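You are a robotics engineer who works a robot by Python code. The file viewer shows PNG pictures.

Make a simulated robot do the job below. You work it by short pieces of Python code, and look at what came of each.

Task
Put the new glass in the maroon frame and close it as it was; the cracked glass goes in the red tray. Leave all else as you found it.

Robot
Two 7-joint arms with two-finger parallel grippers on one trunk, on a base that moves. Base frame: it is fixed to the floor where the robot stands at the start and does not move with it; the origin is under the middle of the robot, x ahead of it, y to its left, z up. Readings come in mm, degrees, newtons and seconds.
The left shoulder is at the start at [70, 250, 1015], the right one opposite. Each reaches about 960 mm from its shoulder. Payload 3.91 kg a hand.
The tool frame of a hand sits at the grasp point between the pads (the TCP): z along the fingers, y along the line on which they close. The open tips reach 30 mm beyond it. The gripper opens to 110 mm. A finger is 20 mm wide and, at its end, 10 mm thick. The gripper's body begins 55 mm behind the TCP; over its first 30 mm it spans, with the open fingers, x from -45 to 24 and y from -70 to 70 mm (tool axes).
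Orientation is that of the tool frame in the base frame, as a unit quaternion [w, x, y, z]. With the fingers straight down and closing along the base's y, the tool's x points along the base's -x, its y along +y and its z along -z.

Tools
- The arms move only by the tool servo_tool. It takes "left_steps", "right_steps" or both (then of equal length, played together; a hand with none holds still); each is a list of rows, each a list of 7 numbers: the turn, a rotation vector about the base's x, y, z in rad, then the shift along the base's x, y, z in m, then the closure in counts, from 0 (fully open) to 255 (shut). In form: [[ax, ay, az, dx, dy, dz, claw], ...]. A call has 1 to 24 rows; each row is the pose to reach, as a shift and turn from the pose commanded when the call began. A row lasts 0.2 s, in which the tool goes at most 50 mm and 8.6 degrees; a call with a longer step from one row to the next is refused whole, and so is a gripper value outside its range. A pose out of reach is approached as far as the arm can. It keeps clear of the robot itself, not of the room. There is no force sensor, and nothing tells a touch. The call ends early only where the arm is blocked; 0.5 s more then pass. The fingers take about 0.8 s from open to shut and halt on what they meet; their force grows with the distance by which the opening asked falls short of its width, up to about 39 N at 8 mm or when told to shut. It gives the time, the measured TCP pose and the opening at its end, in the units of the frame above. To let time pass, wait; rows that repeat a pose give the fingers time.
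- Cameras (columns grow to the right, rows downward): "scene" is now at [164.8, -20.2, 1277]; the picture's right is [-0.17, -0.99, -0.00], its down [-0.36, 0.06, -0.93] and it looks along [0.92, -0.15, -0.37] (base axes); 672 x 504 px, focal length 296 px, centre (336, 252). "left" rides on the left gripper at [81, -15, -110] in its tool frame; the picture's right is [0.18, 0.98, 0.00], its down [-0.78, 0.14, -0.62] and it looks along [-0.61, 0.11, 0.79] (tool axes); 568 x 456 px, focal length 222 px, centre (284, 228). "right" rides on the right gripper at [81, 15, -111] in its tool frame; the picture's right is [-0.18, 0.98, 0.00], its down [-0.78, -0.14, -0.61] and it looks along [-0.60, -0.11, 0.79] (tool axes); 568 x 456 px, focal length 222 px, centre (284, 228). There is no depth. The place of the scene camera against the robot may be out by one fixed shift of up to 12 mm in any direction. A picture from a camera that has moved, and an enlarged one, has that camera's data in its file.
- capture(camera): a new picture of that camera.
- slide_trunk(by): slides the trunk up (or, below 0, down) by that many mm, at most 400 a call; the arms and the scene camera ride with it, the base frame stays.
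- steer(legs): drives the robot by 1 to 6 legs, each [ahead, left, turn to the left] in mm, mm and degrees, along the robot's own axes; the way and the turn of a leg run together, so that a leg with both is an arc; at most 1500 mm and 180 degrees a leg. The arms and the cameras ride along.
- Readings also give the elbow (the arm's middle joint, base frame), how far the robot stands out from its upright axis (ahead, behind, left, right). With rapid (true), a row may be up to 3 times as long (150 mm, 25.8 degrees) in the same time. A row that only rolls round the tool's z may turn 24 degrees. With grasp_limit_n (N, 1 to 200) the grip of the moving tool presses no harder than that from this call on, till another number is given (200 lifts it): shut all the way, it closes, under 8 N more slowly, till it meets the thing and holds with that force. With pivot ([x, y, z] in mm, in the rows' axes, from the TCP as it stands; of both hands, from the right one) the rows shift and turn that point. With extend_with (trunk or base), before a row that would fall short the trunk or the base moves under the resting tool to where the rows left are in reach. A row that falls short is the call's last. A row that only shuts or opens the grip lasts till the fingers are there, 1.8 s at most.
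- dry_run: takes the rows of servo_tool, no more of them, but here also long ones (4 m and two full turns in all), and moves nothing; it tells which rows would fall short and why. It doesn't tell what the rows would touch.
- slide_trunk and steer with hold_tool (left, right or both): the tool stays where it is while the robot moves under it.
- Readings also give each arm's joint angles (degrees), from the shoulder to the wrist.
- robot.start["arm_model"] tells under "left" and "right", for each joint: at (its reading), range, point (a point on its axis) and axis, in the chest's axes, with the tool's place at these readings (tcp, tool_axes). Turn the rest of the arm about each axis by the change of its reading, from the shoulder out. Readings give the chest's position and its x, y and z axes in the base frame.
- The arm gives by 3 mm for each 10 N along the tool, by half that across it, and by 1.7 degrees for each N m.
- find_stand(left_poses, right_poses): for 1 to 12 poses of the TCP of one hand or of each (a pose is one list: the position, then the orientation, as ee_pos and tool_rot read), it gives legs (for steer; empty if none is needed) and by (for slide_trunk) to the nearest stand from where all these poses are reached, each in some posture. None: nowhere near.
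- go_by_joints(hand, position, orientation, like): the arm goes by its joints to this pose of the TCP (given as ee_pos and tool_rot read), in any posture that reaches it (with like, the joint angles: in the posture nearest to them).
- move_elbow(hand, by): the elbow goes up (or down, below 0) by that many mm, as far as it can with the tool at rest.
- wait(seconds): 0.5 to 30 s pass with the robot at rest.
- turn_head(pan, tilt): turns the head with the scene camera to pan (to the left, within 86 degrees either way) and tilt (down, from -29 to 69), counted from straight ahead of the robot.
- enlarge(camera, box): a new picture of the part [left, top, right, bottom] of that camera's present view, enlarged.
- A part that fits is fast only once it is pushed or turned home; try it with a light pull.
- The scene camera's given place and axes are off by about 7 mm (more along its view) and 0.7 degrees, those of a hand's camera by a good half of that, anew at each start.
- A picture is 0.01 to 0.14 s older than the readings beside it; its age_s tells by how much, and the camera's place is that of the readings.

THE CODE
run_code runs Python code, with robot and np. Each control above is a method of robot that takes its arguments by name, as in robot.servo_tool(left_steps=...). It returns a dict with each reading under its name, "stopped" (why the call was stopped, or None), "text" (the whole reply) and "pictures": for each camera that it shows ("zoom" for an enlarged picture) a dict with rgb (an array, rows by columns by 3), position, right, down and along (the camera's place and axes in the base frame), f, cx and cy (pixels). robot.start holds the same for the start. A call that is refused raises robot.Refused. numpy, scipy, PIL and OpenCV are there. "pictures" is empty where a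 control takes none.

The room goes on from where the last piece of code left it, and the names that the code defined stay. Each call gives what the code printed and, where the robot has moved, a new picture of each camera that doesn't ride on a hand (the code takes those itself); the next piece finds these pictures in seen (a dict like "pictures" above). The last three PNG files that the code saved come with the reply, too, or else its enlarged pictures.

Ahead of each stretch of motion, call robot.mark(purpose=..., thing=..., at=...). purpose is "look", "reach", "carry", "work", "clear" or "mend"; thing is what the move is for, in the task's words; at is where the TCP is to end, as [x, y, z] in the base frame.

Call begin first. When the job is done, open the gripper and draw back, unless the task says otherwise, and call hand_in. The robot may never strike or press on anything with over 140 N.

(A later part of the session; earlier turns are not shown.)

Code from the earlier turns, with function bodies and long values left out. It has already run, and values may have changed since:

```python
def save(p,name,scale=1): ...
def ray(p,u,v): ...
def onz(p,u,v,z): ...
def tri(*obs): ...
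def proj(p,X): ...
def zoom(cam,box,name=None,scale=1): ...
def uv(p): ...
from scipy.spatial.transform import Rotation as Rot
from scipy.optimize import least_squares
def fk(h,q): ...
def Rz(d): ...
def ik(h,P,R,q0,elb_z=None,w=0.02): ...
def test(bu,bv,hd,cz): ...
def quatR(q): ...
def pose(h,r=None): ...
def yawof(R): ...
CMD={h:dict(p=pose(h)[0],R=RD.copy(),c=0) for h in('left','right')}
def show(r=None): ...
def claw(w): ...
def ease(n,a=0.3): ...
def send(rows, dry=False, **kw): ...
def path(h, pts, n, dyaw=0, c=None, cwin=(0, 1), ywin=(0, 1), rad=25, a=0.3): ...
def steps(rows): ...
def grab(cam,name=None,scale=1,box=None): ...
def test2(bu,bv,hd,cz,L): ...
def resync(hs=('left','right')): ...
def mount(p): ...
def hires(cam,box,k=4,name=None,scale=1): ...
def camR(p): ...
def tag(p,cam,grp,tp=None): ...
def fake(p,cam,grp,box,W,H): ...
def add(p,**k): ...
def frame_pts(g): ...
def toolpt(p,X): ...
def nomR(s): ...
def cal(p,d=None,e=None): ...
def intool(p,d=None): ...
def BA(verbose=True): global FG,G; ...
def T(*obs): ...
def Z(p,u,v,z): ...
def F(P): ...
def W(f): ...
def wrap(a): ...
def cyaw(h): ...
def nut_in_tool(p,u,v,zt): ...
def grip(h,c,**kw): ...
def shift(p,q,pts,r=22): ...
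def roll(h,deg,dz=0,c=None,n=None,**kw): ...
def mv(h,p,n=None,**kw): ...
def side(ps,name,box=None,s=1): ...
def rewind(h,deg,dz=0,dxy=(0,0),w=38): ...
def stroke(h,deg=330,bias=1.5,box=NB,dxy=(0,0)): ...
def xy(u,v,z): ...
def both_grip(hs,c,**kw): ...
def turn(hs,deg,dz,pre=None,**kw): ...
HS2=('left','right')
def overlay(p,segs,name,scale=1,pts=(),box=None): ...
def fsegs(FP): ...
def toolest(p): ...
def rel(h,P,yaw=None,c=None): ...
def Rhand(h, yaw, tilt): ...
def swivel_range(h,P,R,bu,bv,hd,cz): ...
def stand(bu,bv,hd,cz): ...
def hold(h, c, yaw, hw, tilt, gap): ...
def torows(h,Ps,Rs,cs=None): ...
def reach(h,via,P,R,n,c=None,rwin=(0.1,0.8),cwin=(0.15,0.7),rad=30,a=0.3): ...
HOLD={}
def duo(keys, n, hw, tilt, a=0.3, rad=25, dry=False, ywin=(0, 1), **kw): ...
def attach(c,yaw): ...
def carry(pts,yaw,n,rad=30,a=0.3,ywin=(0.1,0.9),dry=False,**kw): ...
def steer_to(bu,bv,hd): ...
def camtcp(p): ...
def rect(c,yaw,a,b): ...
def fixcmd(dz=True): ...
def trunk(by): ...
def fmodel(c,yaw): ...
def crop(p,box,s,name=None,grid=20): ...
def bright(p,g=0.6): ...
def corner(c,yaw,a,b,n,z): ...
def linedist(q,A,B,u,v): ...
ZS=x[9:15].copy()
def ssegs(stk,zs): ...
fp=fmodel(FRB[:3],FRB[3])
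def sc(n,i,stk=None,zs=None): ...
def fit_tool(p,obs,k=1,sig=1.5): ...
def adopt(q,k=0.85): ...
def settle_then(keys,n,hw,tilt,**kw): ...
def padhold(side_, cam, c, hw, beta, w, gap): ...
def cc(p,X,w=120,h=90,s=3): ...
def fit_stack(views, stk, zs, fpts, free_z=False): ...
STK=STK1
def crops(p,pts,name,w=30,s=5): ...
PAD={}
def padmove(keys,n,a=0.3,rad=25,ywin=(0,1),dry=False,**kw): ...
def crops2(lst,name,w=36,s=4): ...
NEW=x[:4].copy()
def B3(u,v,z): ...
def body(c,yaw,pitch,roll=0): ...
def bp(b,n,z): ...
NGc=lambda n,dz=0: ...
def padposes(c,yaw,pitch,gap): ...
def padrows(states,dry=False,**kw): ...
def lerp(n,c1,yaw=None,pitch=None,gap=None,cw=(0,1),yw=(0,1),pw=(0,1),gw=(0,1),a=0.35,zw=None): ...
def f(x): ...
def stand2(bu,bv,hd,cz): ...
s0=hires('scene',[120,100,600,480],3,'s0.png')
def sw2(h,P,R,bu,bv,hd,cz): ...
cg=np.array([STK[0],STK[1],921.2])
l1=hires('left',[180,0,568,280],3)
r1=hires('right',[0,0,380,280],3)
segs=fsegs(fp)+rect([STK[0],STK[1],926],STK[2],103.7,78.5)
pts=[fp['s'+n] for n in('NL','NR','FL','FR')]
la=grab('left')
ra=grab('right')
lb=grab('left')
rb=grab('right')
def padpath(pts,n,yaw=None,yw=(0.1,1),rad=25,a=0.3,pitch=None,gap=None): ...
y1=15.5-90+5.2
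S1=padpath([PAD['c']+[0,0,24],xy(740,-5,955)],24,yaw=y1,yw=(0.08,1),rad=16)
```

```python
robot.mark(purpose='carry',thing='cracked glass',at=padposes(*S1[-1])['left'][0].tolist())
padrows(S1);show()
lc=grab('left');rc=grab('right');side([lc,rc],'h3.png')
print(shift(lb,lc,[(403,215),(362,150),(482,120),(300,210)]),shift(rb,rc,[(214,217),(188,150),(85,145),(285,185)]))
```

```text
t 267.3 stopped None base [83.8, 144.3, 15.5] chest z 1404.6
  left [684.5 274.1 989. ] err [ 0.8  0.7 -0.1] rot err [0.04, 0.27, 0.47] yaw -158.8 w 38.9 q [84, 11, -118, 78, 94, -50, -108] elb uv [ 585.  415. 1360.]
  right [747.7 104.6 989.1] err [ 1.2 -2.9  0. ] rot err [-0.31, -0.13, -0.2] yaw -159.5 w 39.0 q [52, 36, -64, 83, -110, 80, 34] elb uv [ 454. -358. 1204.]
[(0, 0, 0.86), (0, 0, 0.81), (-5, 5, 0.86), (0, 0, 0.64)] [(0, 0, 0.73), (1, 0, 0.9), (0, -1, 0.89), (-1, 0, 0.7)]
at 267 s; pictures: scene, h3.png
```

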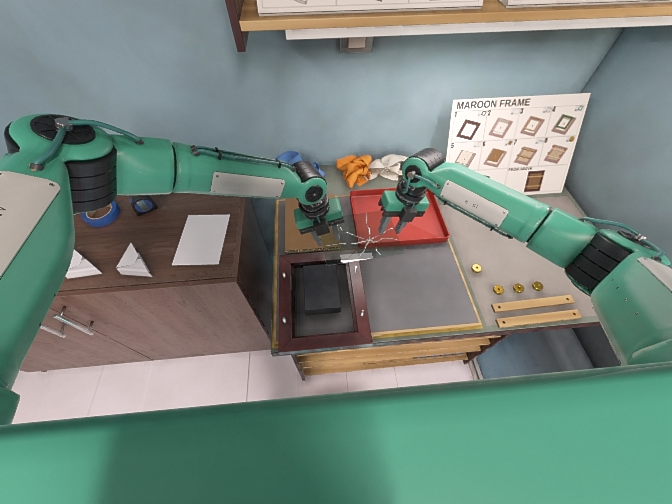

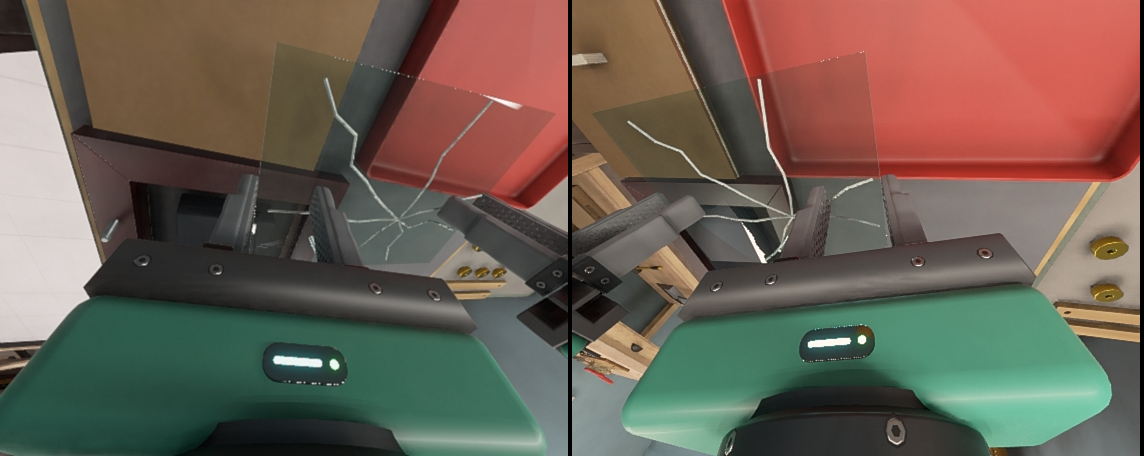

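```python
s3=hires('scene',[260,150,470,360],5);r3=hires('right',[120,0,568,230],3)
tc=xy(846,-138,924.5)
overlay(s3,fsegs(fp)+rect(tc,15.5,105.5,133),'s3.png',pts=[fp['s'+n] for n in('NL','NR','FL','FR')])
overlay(r3,rect(tc,15.5,105.5,133)+rect(tc-[0,0,29.5],15.5,98,125),'r3.png')
```

```text
at 267 s; pictures: s3.png, r3.png
```

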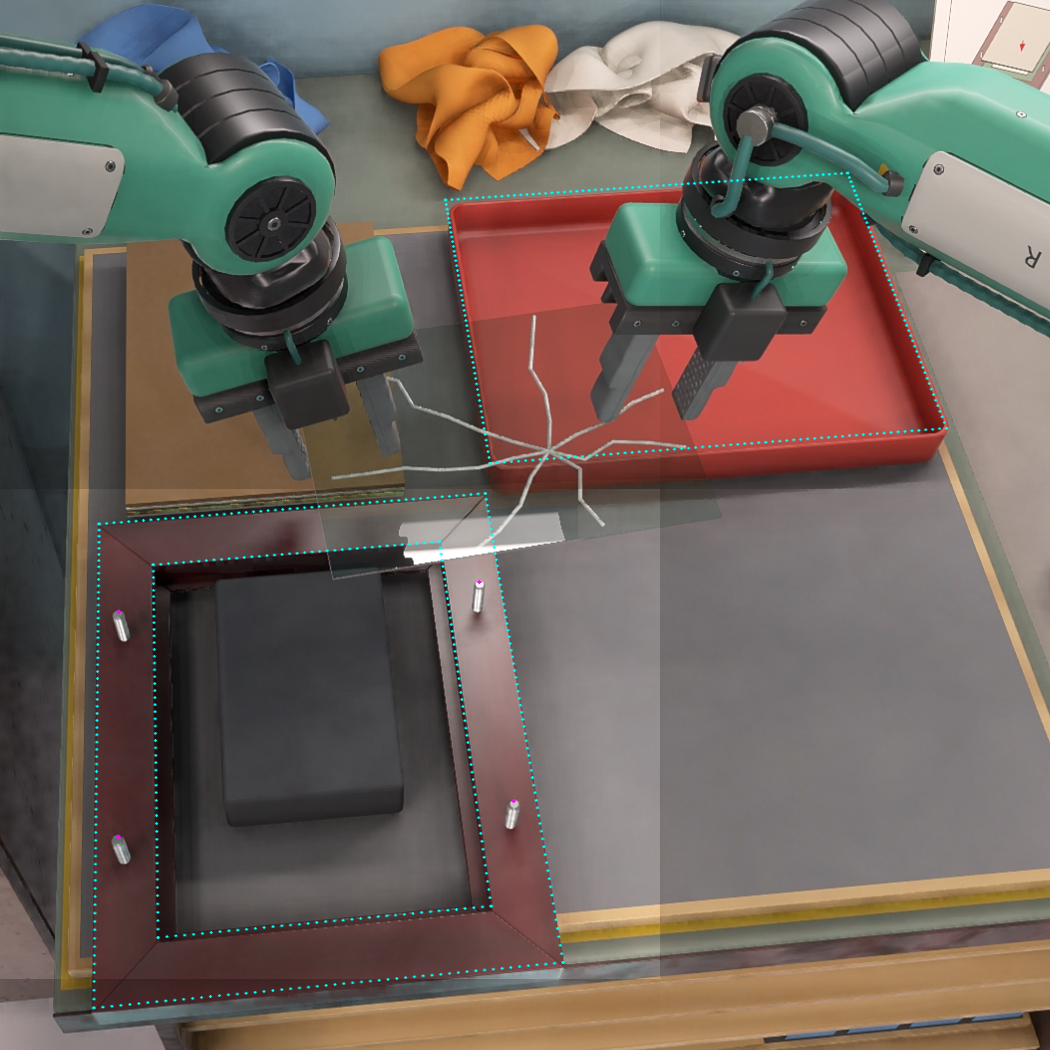

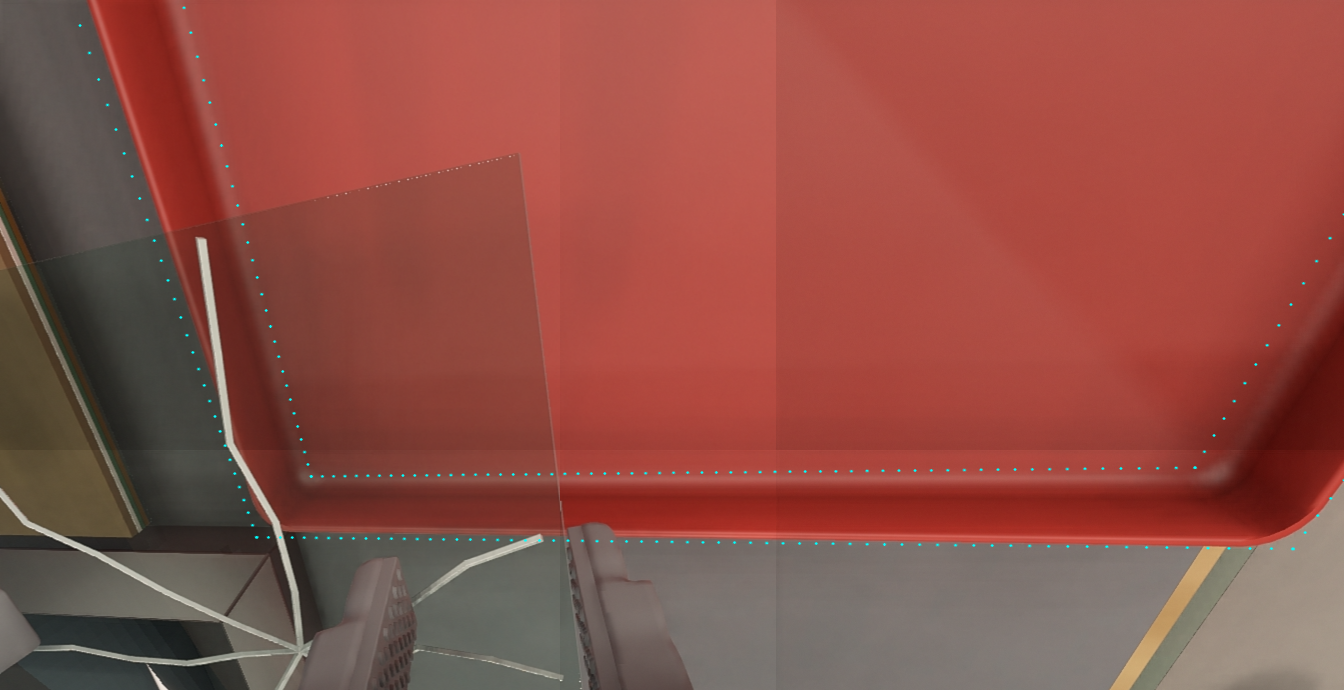

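```python
def withpad(f,*a,**k):
    HOLD.update(c=PAD['c'].copy(),yaw=PAD['yaw']);r=f(*a,**k);PAD.update(c=HOLD['c'].copy(),yaw=HOLD['yaw']);return r
robot.mark(purpose='carry',thing='cracked glass',at=xy(757,-52,989).tolist())
withpad(steer_to,150,30,-5);withpad(fixcmd,dz=False);show();print(uv(PAD['c']),PAD['yaw'])
s4=hires('scene',[200,150,410,360],5);l4=hires('left',[100,0,568,260],3);r4=hires('right',[0,0,468,260],3)
tc=xy(846,-140,924.5)
overlay(s4,fsegs(fp)+rect(tc,15.5,105.5,133),'s4.png',pts=[fp['s'+n] for n in('NL','NR','FL','FR')])
overlay(r4,rect(tc,15.5,105.5,133)+rect(tc-[0,0,29.5],15.5,98,125)+fsegs(fp),'r4.png')
overlay(l4,rect(tc,15.5,105.5,133)+rect(tc-[0,0,29.5],15.5,98,125)+fsegs(fp),'l4.png')
```

```text
leg [ 34.7 -85.7  -5.2] base uv [150.1  28.    0. ] -5.600000000000003 None
corrected by [-0.8  8.2  0. ] 0.43
t 269.0 stopped None base [137.4, 66.6, 9.7] chest z 1403.9
  left [745.1 142.  988.6] err [-0.8 -0.5 -0.5] rot err [0.28, 0.16, 0.14] yaw -164.5 w 38.8 q [84, 11, -118, 78, 94, -50, -108] elb uv [ 642.  286. 1357.]
  right [793.5 -31.6 988. ] err [ 0.7 -2.9 -1.1] rot err [-0.41, -0.03, -0.19] yaw -164.9 w 38.9 q [52, 36, -64, 84, -110, 81, 34] elb uv [ 443. -473. 1203.]
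[ 757.1 -148.1  955. ] -74.66742427189403
at 269 s; pictures: scene, s4.png, r4.png, l4.png
```

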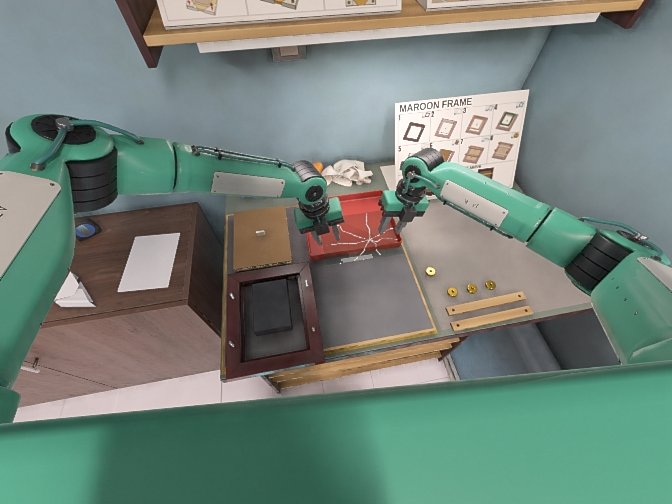

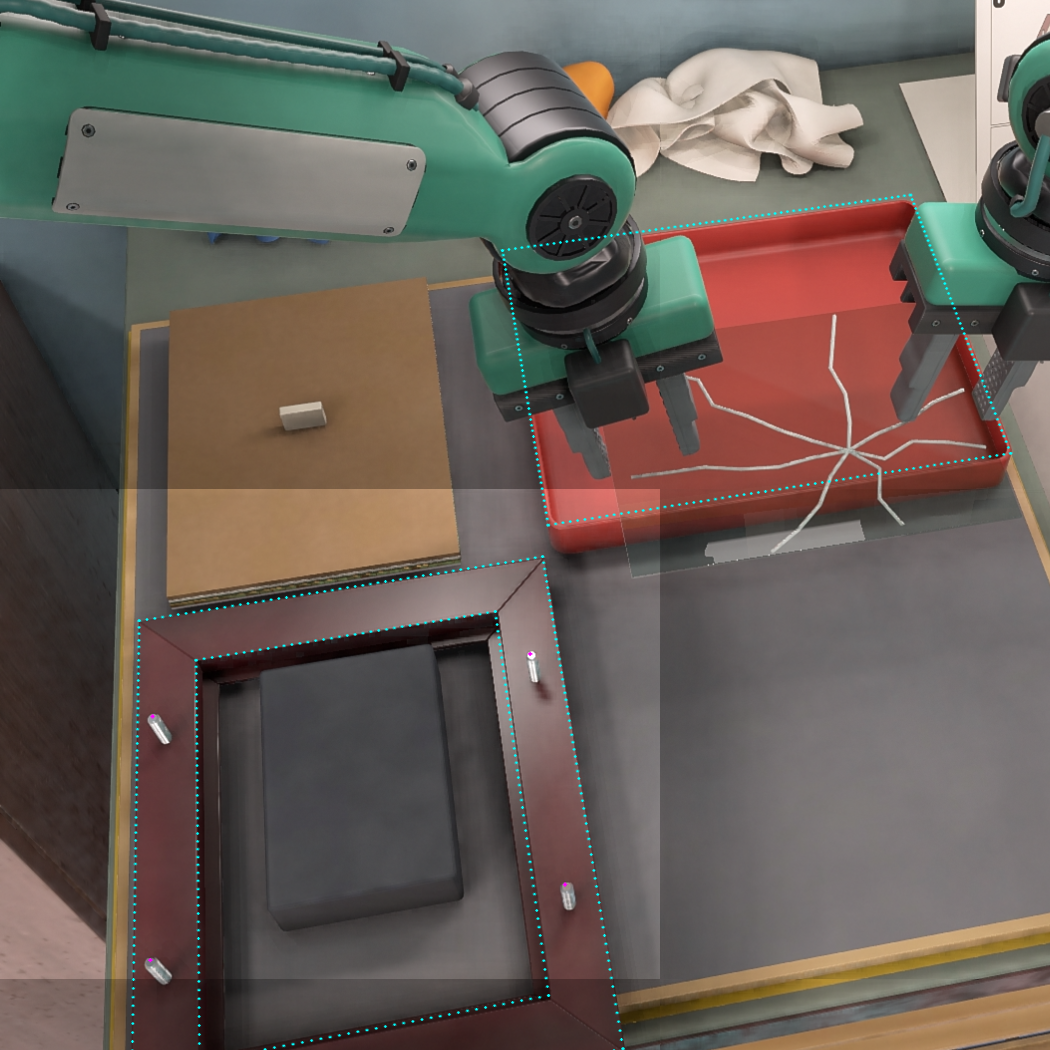

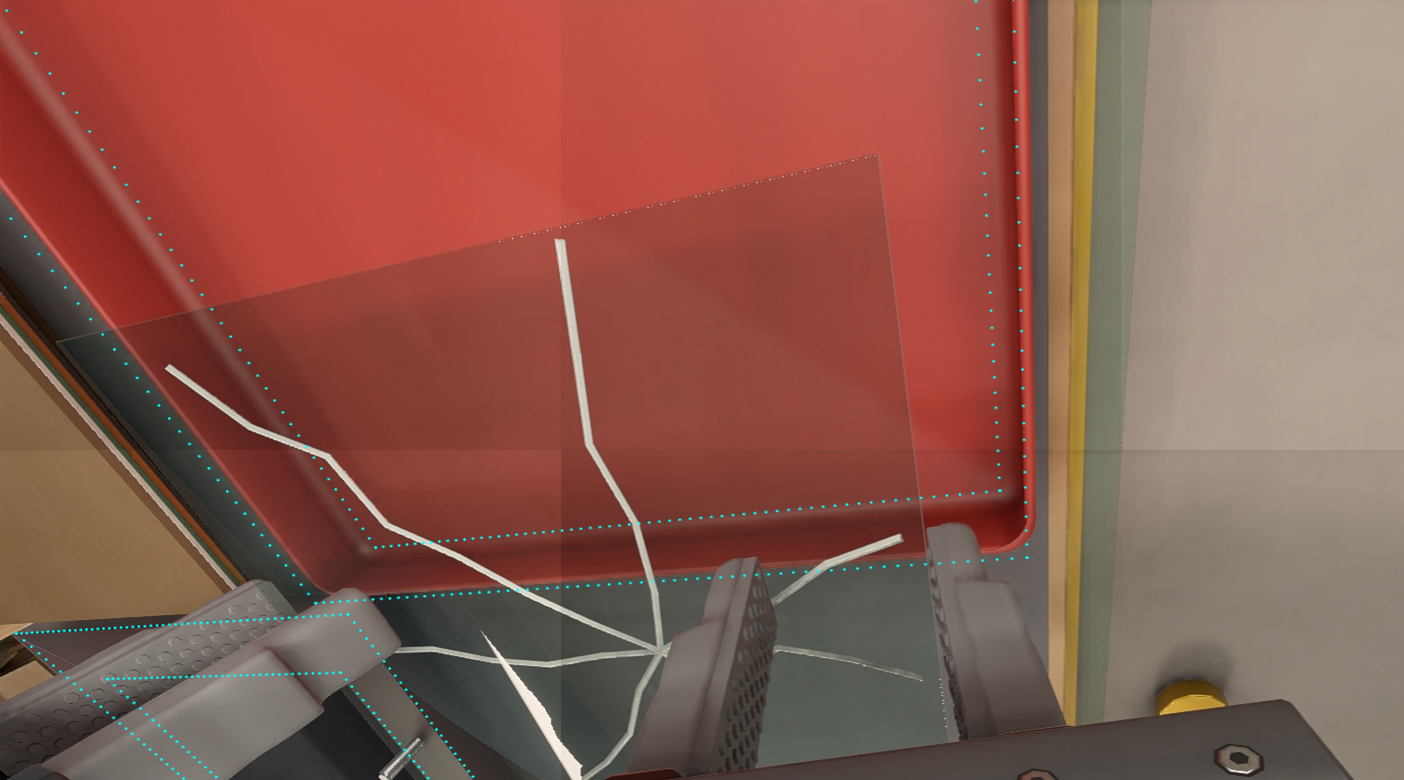

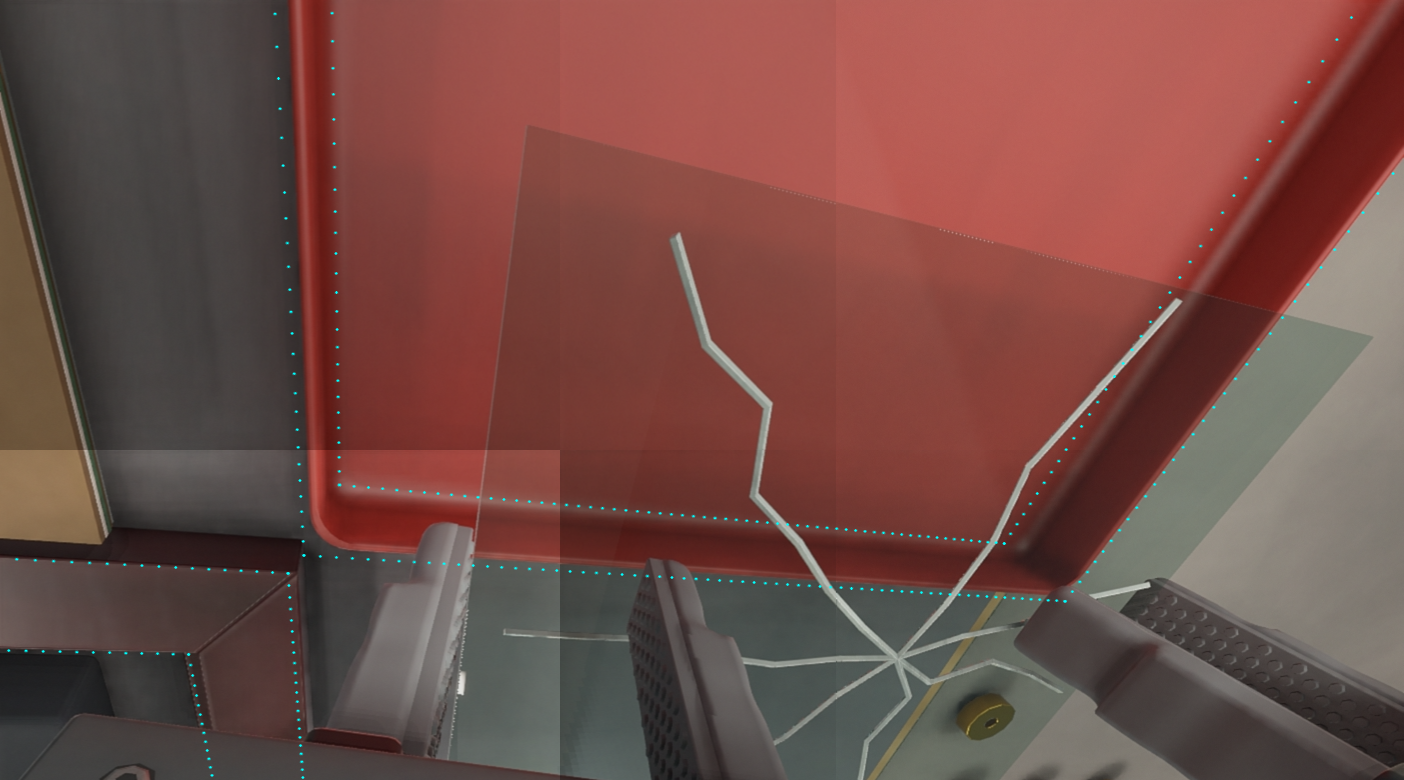

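```python
obs=[(l4,'L',290,0),(l4,'L',311,505),(l4,'R',1404,152),(l4,'R',1080,580),(r4,'R',1029,0),(r4,'R',1035,520),(r4,'L',0,188),(r4,'L',320,585),
     (l4,'N',360,550),(l4,'N',1020,591),(r4,'N',380,594),(r4,'N',990,553)]
def f(x):
    u0,v0,hv,z,yw=x;c=xy(u0,v0,z);r=[]
    for p,k,a,b in obs:
        A,B={'L':([-100,hv],[100,hv]),'R':([-100,-hv],[100,-hv]),'N':([-103,-100],[-103,100])}[k]
        r.append(linedist(cal(p),c+Rz(yw)@[*A,0],c+Rz(yw)@[*B,0],a,b))
    return r
s=least_squares(f,[846,-140,133,924,15.5]);print(s.x,s.fun.round(1));TR=s.x
for p,a,b in[(l4,304,0),(l4,323,490),(r4,1014,0),(r4,1024,480)]: print('inner rim',uv(Z(p,a,b,TR[3])))
print('floor corner NL',uv(T((l4,343,487),(r4,362,555))),'NR',uv(T((l4,1022,550),(r4,1012,497))))
crop(l4,[260,380,520,600],4,'c1.png');crop(r4,[860,380,1120,600],4,'c2.png')
```

```text
[ 844.6 -142.3  133.2  921.9   15.6] [ 0.7 -0.8 -1.1  1.   0.9 -1.2 -3.5  4.4  0.9  1.  -0.7 -1.3]
inner rim [846.4 -11.6 921.9]
inner rim [757.6 -12.4 921.9]
inner rim [ 852.9 -273.   921.9]
inner rim [ 762.6 -273.   921.9]
Traceback (most recent call last):
  File "code113", line 11, in <module>
    print('floor corner NL',uv(T((l4,343,487),(r4,362,555))),'NR',uv(T((l4,1022,550),(r4,1012,497))))
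                            ~~^^^^^^^^^^^^^^^^^^^^^^^^^^^^^^
  File "code7", line 9, in uv
    p=np.array(p,float);return np.array([p[0]*np.cos(TH)+p[1]*np.sin(TH),-p[0]*np.sin(TH)+p[1]*np.cos(TH),p[2]])
ValueError: setting an array element with a sequence. The requested array has an inhomogeneous shape after 1 dimensions. The detected shape was (2,) + inhomogeneous part.
at 269 s; pictures: none, as the robot has not moved
```

```python
sf=grab('scene')
print('sheet bottom-left',uv(Z(s0,968,299,880.4)),'bottom-right',uv(Z(s0,1326,281,880.4)))
A=T((s0,1000,4),(sf,395,107));print(uv(A[0]),A[1])
ct=xy(839,-142.3,897.6)
S2=padpath([xy(839,-142.3,950),ct],17,yaw=15.6-90,rad=22,yw=(0,0.5))
print(padrows(S2,dry=True))
for s in S2: print(uv(s[0]).round(1),end='')
P,R=padposes(*S2[-1])['right'];print('\ncam',uv(P+R@[81,15,-111]))
crop(sf,[370,80,560,220],5,'c1.png')
```

```text
sheet bottom-left [ 924.5 -319.8  880.4] bottom-right [ 915.6 -736.2  880.4]
[1043.7 -304.1 1149.1] [3.8, 3.8]
([(np.float64(10.6), np.float64(0.0)), (np.float64(10.7), np.float64(0.0))], 'every row is in reach')
[ 758.1 -148.1  954.9][ 761.3 -147.8  954.7][ 766.5 -147.5  954.4][ 773.8 -146.9  954. ][ 783.2 -146.3  953.4][ 793.8 -145.5  952.8][ 804.4 -144.8  952.1][ 815.  -144.   951.5][ 825.5 -143.3  949.8][ 834.2 -142.6  944. ][ 838.4 -142.3  934.3][ 839.  -142.3  923.7][ 839.  -142.3  914.3][ 839.  -142.3  907. ][ 839.  -142.3  901.8][ 839.  -142.3  898.6][ 839.  -142.3  897.6]
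cam [ 920.7 -268.3 1037.1]
at 269 s; pictures: scene, c1.png
```

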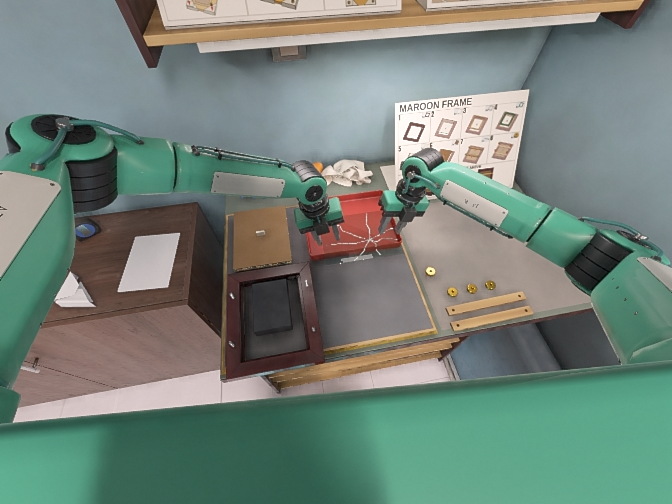

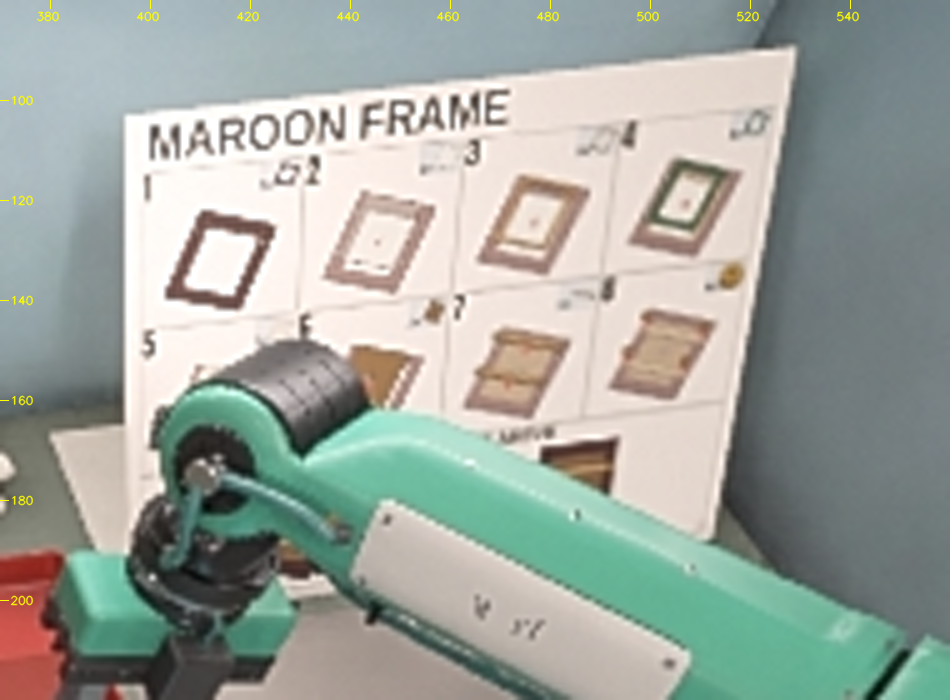

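```python
robot.mark(purpose='carry',thing='cracked glass',at=padposes(*S2[-1])['left'][0].tolist())
padrows(S2);show()
l5=hires('left',[120,60,500,260],3);r5=hires('right',[80,60,460,260],3)
fl=xy(846,-142.3,895)
overlay(l5,rect(fl,15.6,101.5,130.3)+rect(fl+[0,0,27],15.6,101.5,130.3),'l5.png');overlay(r5,rect(fl,15.6,101.5,130.3)+rect(fl+[0,0,27],15.6,101.5,130.3),'r5.png')
```

```text
t 273.2 stopped None base [137.3, 66.9, 9.7] chest z 1404.6
  left [821.7 168.8 930.6] err [-1.3 -0.8 -1.1] rot err [0.0, 0.42, 0.42] yaw -164.0 w 38.8 q [75, 4, -113, 51, 102, -52, -129] elb uv [ 628.  244. 1293.]
  right [871.3  -2.7 931. ] err [ 0.6 -1.4 -0.7] rot err [-0.2, 0.18, 0.03] yaw -164.4 w 38.9 q [55, 23, -66, 56, -110, 75, 20] elb uv [ 496. -396. 1196.]
at 273 s; pictures: scene, l5.png, r5.png
```

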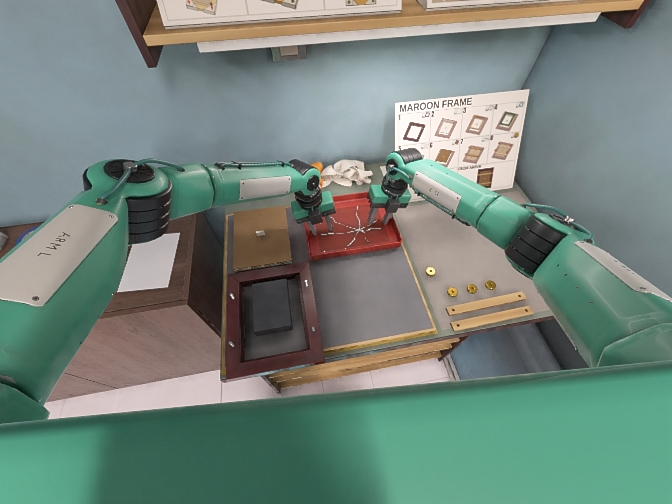

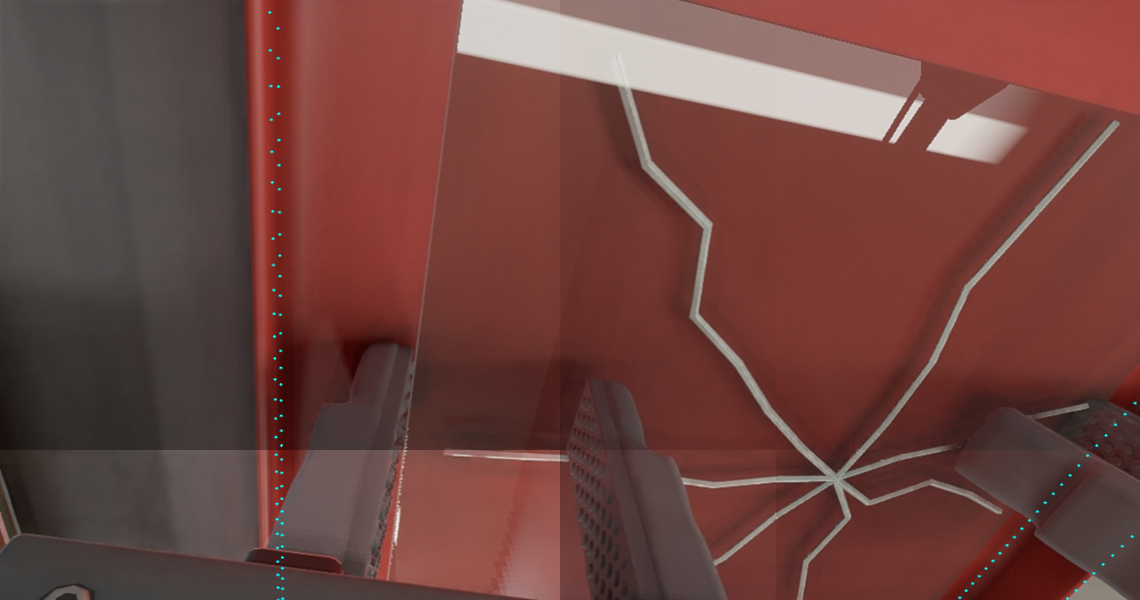

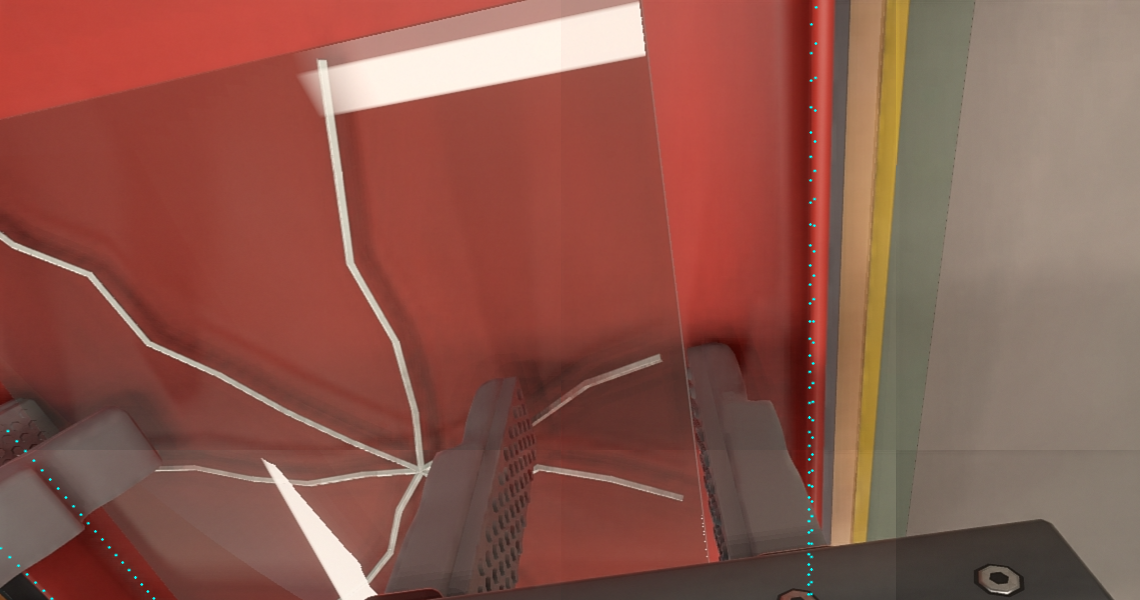

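```python
robot.mark(purpose='clear',thing='cracked glass',at=padposes(ct,PAD['yaw'],0,1.6)['left'][0].tolist())
padrows(lerp(6,ct,gap=1.6));show()
l6=hires('left',[120,60,500,260],3);r6=hires('right',[80,60,460,260],3)
side([l5,l6],'l6.png',box=[200,0,900,600]);side([r5,r6],'r6.png',box=[250,0,950,600])
```

```text
t 274.9 stopped None base [137.3, 66.9, 9.7] chest z 1404.6
  left [821.8 173.8 932. ] err [ 0.  -0.   0.3] rot err [-0.21, 0.27, 0.43] yaw -164.0 w 38.1 q [75, 5, -113, 52, 102, -52, -129] elb uv [ 632.  247. 1294.]
  right [872.4  -4.1 930.5] err [ 0.5  1.5 -1.2] rot err [0.14, 0.22, 0.14] yaw -164.3 w 38.2 q [55, 23, -65, 55, -110, 75, 20] elb uv [ 494. -399. 1196.]
at 275 s; pictures: scene, l6.png, r6.png
```

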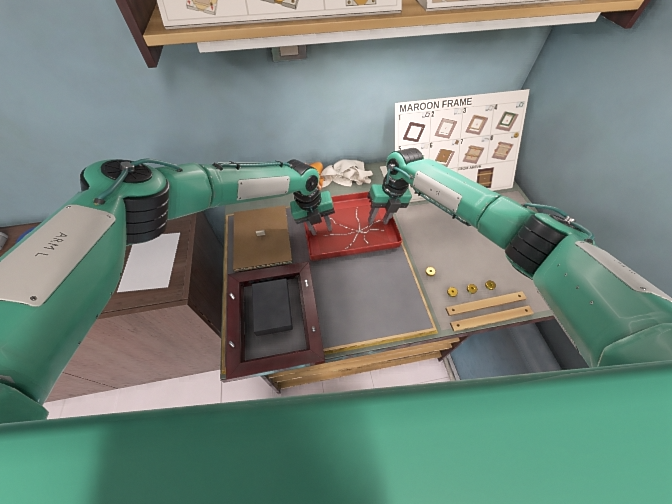

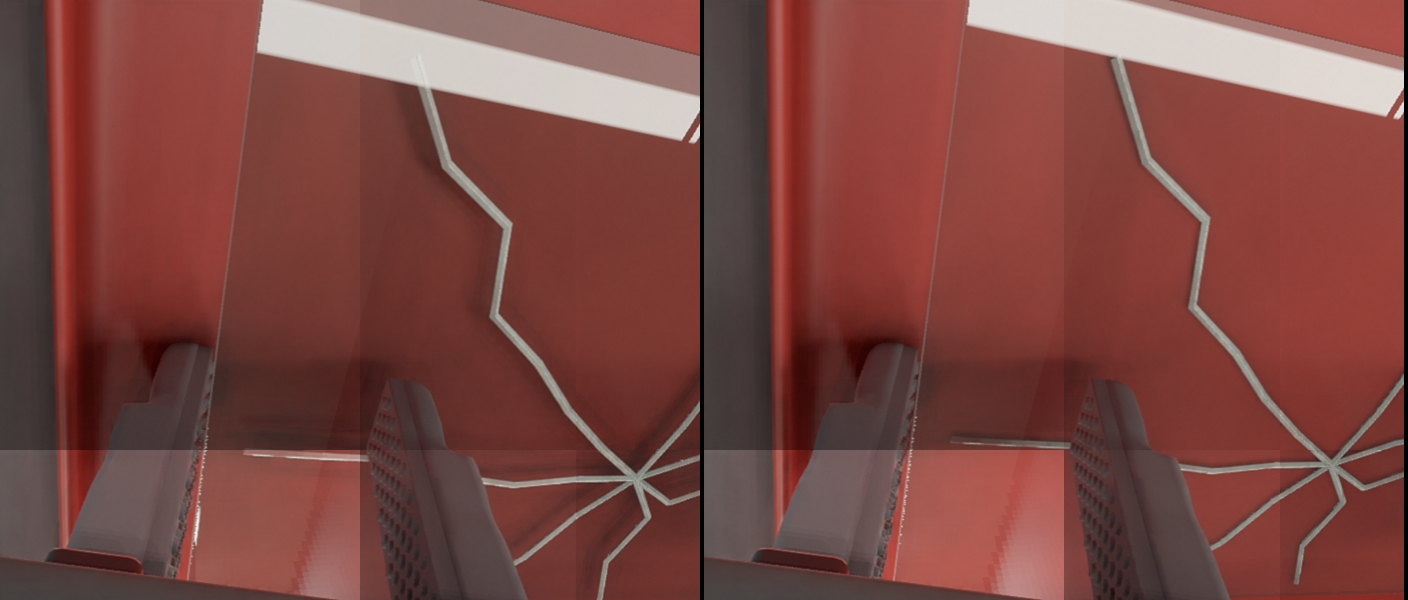

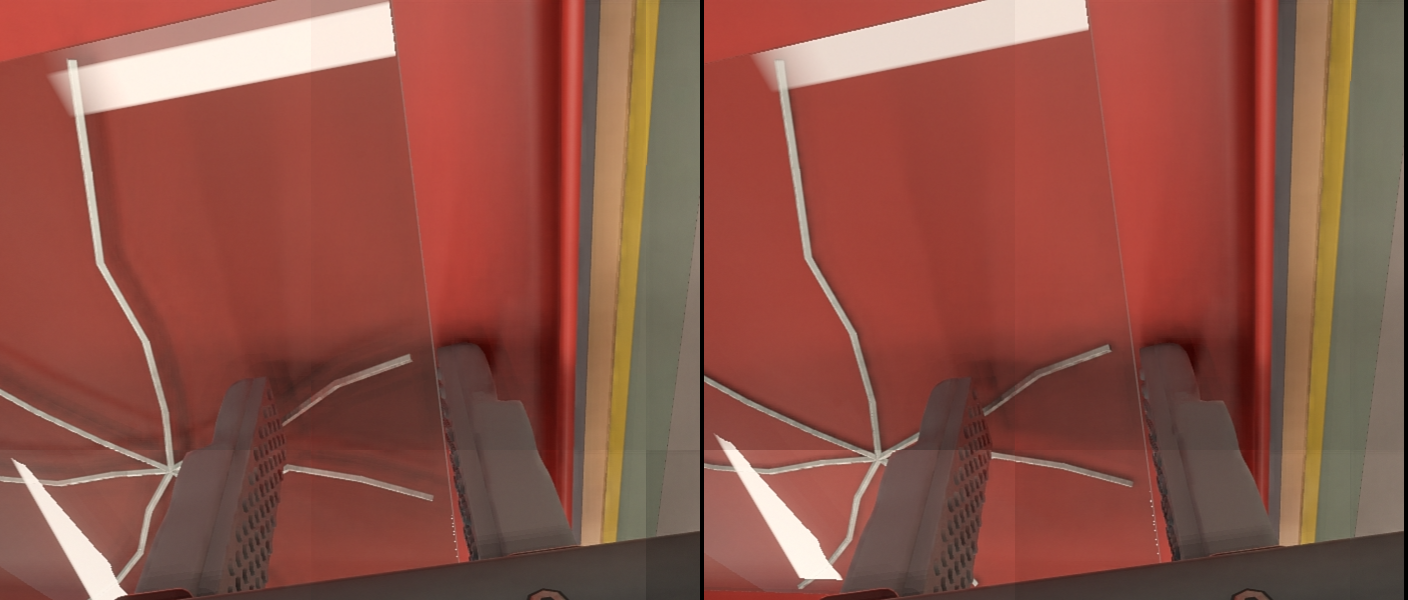

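```python
cn=np.array([NEW[0],NEW[1],903.3]);PHn={'left':(90,-1),'right':(-90,1)}
tg={h:padhold(NEW[2]+PHn[h][0],PHn[h][1],cn,78.5,24,46,5) for h in HS2}
n=20;rows={}
rows['left']=reach('left',[CMD['left']['p']+[0,0,56],tg['left'][0]+[0,0,50]],*tg['left'],n,c=claw(46),rwin=(0.15,0.8),cwin=(0.15,0.6),rad=26)
rows['right']=reach('right',[CMD['right']['p']+[0,0,56],tg['right'][0]+[0,0,44]],*tg['right'],n,c=claw(46),rwin=(0.15,0.8),cwin=(0.15,0.6),rad=26)
print([steps(rows[h]) for h in HS2]);print(send(rows,dry=True))
def trace(rows,every=1):
    for i in range(0,len(rows[HS2[0] if HS2[0] in rows else HS2[1]]),every):
        o=[]
        for h in rows:
            P=CMD[h]['p']+rows[h][i,3:6]*1000;R=Rot.from_rotvec(rows[h][i,:3]).as_matrix()@CMD[h]['R'];w=110*(1-rows[h][i,6]/255)
            o+=[h[0],[uv(P+R@[0,y,30.8]).round().astype(int).tolist() for y in(-w/2-10,-w/2,w/2,w/2+10)]]
        print(i,*o)
trace(rows)
```

```text
[(np.float64(23.9), np.float64(1.3)), (np.float64(26.1), np.float64(1.3))]
every row is in reach
0 l [[838, -27, 898], [838, -37, 900], [839, -74, 908], [839, -84, 910]] r [[839, -201, 910], [839, -210, 908], [840, -248, 900], [840, -257, 898]]
1 l [[838, -27, 904], [838, -37, 906], [839, -74, 913], [839, -84, 916]] r [[839, -201, 916], [839, -210, 914], [840, -248, 906], [840, -257, 904]]
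2 l [[838, -27, 913], [838, -37, 916], [839, -74, 923], [839, -84, 926]] r [[839, -201, 927], [839, -210, 925], [840, -248, 917], [840, -257, 915]]
3 l [[838, -27, 927], [838, -37, 930], [839, -74, 937], [839, -84, 939]] r [[839, -200, 942], [839, -210, 940], [840, -247, 932], [840, -257, 930]]
4 l [[838, -22, 944], [838, -31, 946], [839, -69, 954], [839, -78, 956]] r [[839, -191, 959], [839, -201, 957], [840, -238, 949], [840, -248, 947]]
5 l [[838, -2, 951], [839, -12, 954], [839, -50, 962], [839, -60, 965]] r [[839, -167, 964], [839, -177, 962], [840, -215, 953], [840, -225, 951]]
6 l [[839, 22, 951], [839, 12, 953], [839, -27, 964], [839, -37, 966]] r [[839, -140, 965], [839, -150, 962], [840, -189, 952], [840, -199, 950]]
7 l [[839, 45, 951], [839, 36, 953], [839, -4, 965], [839, -14, 967]] r [[839, -113, 966], [839, -123, 963], [840, -163, 952], [840, -172, 949]]
8 l [[839, 69, 950], [839, 59, 953], [839, 18, 966], [839, 9, 969]] r [[839, -86, 966], [839, -95, 963], [840, -136, 951], [840, -146, 948]]
9 l [[839, 92, 950], [839, 83, 953], [839, 41, 967], [839, 31, 970]] r [[839, -59, 967], [839, -68, 964], [840, -110, 950], [840, -120, 947]]
10 l [[839, 116, 949], [839, 107, 953], [839, 64, 968], [839, 54, 972]] r [[839, -32, 968], [839, -41, 965], [840, -84, 949], [840, -93, 946]]
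11 l [[839, 139, 949], [839, 130, 953], [839, 87, 969], [839, 78, 973]] r [[839, -5, 969], [839, -14, 965], [840, -57, 949], [840, -66, 945]]
12 l [[839, 162, 949], [839, 153, 953], [839, 110, 970], [839, 101, 974]] r [[839, 22, 970], [840, 12, 966], [840, -30, 948], [840, -39, 944]]
13 l [[839, 185, 949], [839, 176, 953], [839, 134, 971], [839, 125, 975]] r [[840, 48, 970], [840, 39, 966], [840, -3, 948], [840, -12, 944]]
14 l [[839, 206, 945], [839, 197, 950], [839, 155, 968], [839, 146, 972]] r [[840, 72, 970], [840, 63, 966], [840, 21, 947], [840, 12, 943]]
15 l [[839, 215, 931], [839, 206, 935], [839, 164, 954], [839, 155, 958]] r [[840, 88, 960], [840, 79, 956], [840, 37, 937], [840, 28, 933]]
16 l [[839, 216, 917], [839, 207, 921], [839, 165, 940], [839, 156, 944]] r [[840, 91, 946], [840, 82, 941], [840, 40, 923], [840, 31, 919]]
17 l [[839, 216, 907], [839, 207, 911], [839, 165, 930], [839, 156, 934]] r [[840, 91, 935], [840, 82, 931], [840, 40, 912], [840, 31, 908]]
18 l [[839, 216, 901], [839, 207, 905], [839, 165, 924], [839, 156, 928]] r [[840, 91, 928], [840, 82, 924], [840, 40, 905], [840, 31, 901]]
19 l [[839, 216, 899], [839, 207, 903], [839, 165, 922], [839, 156, 926]] r [[840, 91, 926], [840, 82, 922], [840, 40, 903], [840, 31, 899]]
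at 275 s; pictures: scene
```

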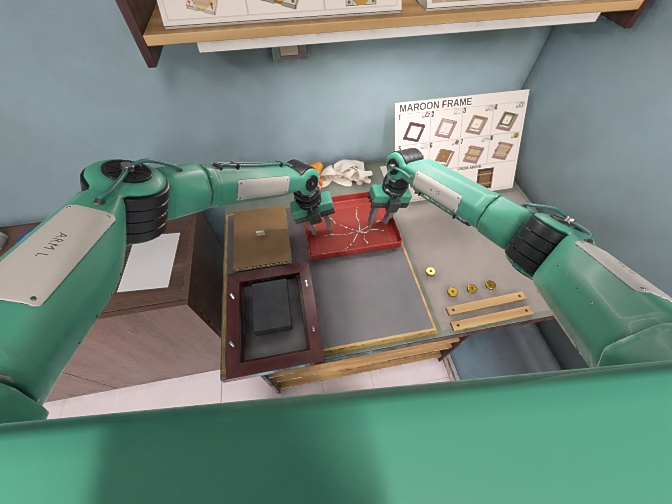

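```python
robot.mark(purpose='reach',thing='new glass',at=tg['left'][0].tolist())
send(rows);show()
PAD.update(c=cn.copy(),yaw=float(NEW[2]),gap=5.,ph=PHn,hw=78.5,beta=24,w=46,pitch=0.)
l7=hires('left',[100,0,568,270],3);r7=hires('right',[0,0,468,270],3)
NS=np.array([NEW[0],NEW[1],NEW[2],103.7,78.5]);ZN=NEW[3]-ZS[1]+ZS
segs=fsegs(fp)+ssegs(NS,[ZN[0],ZN[5]]);pts=[fp['s'+n] for n in('NL','NR','FL','FR')]
overlay(bright(l7),segs,'l7.png',pts=pts);overlay(bright(r7),segs,'r7.png',pts=pts);print(ZN)
```

```text
t 280.1 stopped None base [137.3, 66.9, 9.7] chest z 1405.2
  left [756.1 411.6 941.5] err [-1.  -1.2  0.7] rot err [-0.17, 0.39, 0.28] yaw -164.2 w 45.3 q [72, 38, -105, 70, 110, -48, -154] elb uv [ 575.  471. 1298.]
  right [798.8 268.2 940.4] err [ 1.6 -0.  -0.4] rot err [-0.0, 0.06, 0.26] yaw -164.2 w 45.3 q [56, -1, -66, 44, -109, 67, 30] elb uv [ 535. -233. 1190.]
[906.4 908.1 911.  912.9 915.  918.7]
at 280 s; pictures: scene, l7.png, r7.png
```

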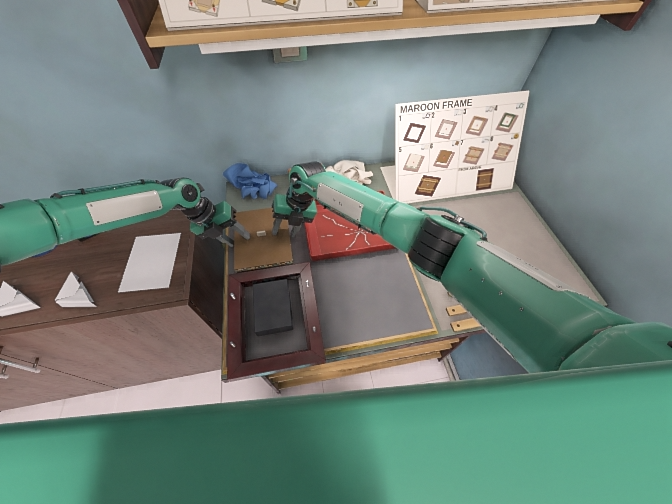

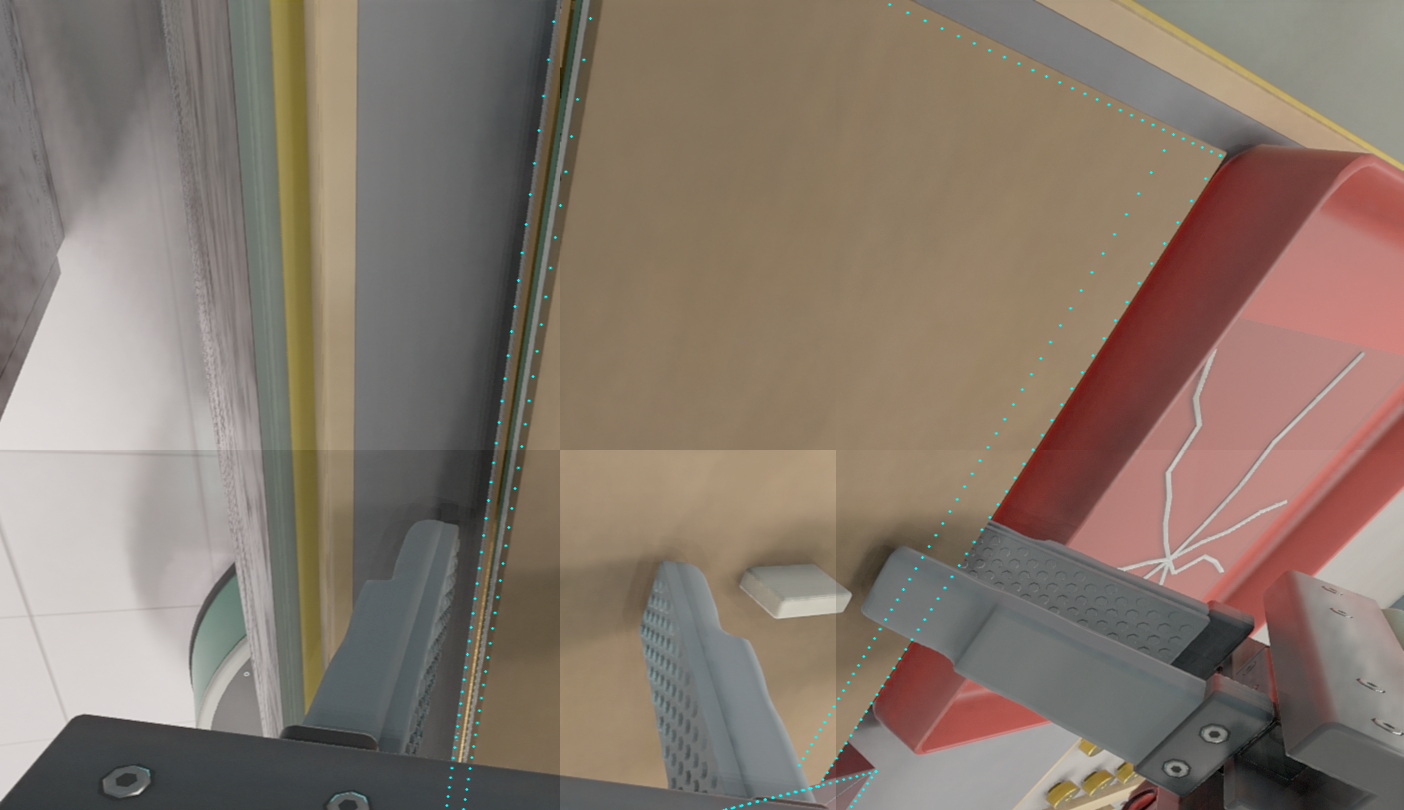

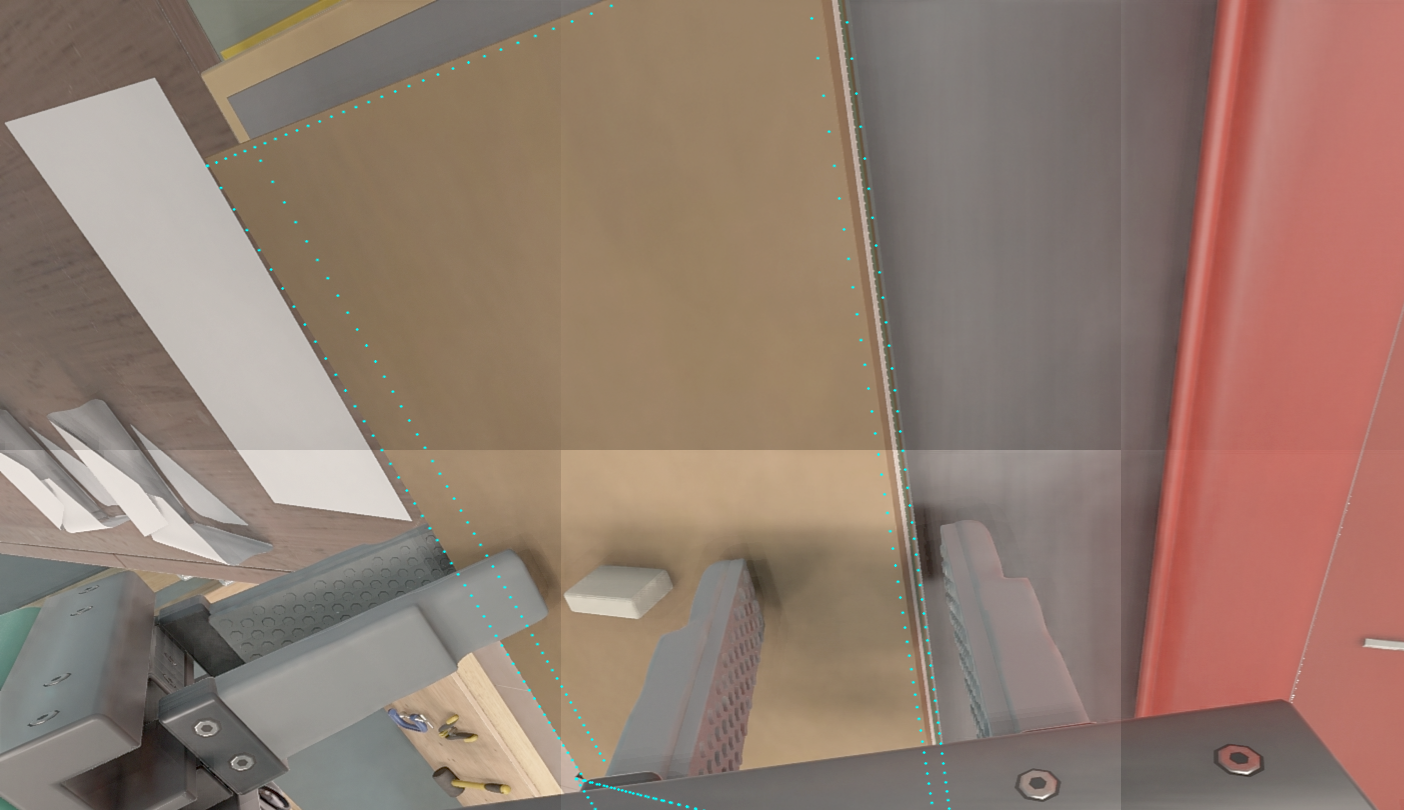

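```python
cn2=cn+Rz(15.5)@[0.8,-0.3,0]
robot.mark(purpose='reach',thing='new glass',at=padposes(cn2,PAD['yaw'],0,-3.6)['left'][0].tolist())
padrows(lerp(6,cn2,gap=-3.6,cw=(0,0.4)))
la=hires('left',[100,0,568,270],3);ra=hires('right',[0,0,468,270],3)
robot.mark(purpose='carry',thing='new glass',at=padposes(cn2+[0,0,8],PAD['yaw'],0,-3.6)['left'][0].tolist())
padrows(lerp(4,cn2+[0,0,8]));show()
lb=hires('left',[100,0,568,270],3);rb=hires('right',[0,0,468,270],3)
side([la,lb],'l8.png',box=[350,0,1300,810],s=0.8);side([ra,rb],'r8.png',box=[100,0,1050,810],s=0.8)
print(shift(la,lb,[(770,590),(1200,160)],r=45),shift(ra,rb,[(650,590),(235,160)],r=45))
```

```text
t 282.7 stopped None base [137.3, 66.9, 9.7] chest z 1401.8
  left [759.4 405.9 948.3] err [-0.8  1.4 -0.5] rot err [0.03, 0.56, 0.37] yaw -164.1 w 45.9 q [74, 38, -107, 71, 110, -47, -152] elb uv [ 580.  469. 1307.]
  right [797.9 274.3 947.5] err [ 2.2 -2.1 -1.3] rot err [-0.48, 0.04, 0.04] yaw -164.5 w 46.0 q [57, -2, -67, 45, -110, 68, 32] elb uv [ 535. -230. 1189.]
[(0, -1, 0.99), (-6, 0, 0.96)] [(-1, 1, 0.99), (28, 31, 0.92)]
at 283 s; pictures: scene, l8.png, r8.png
```

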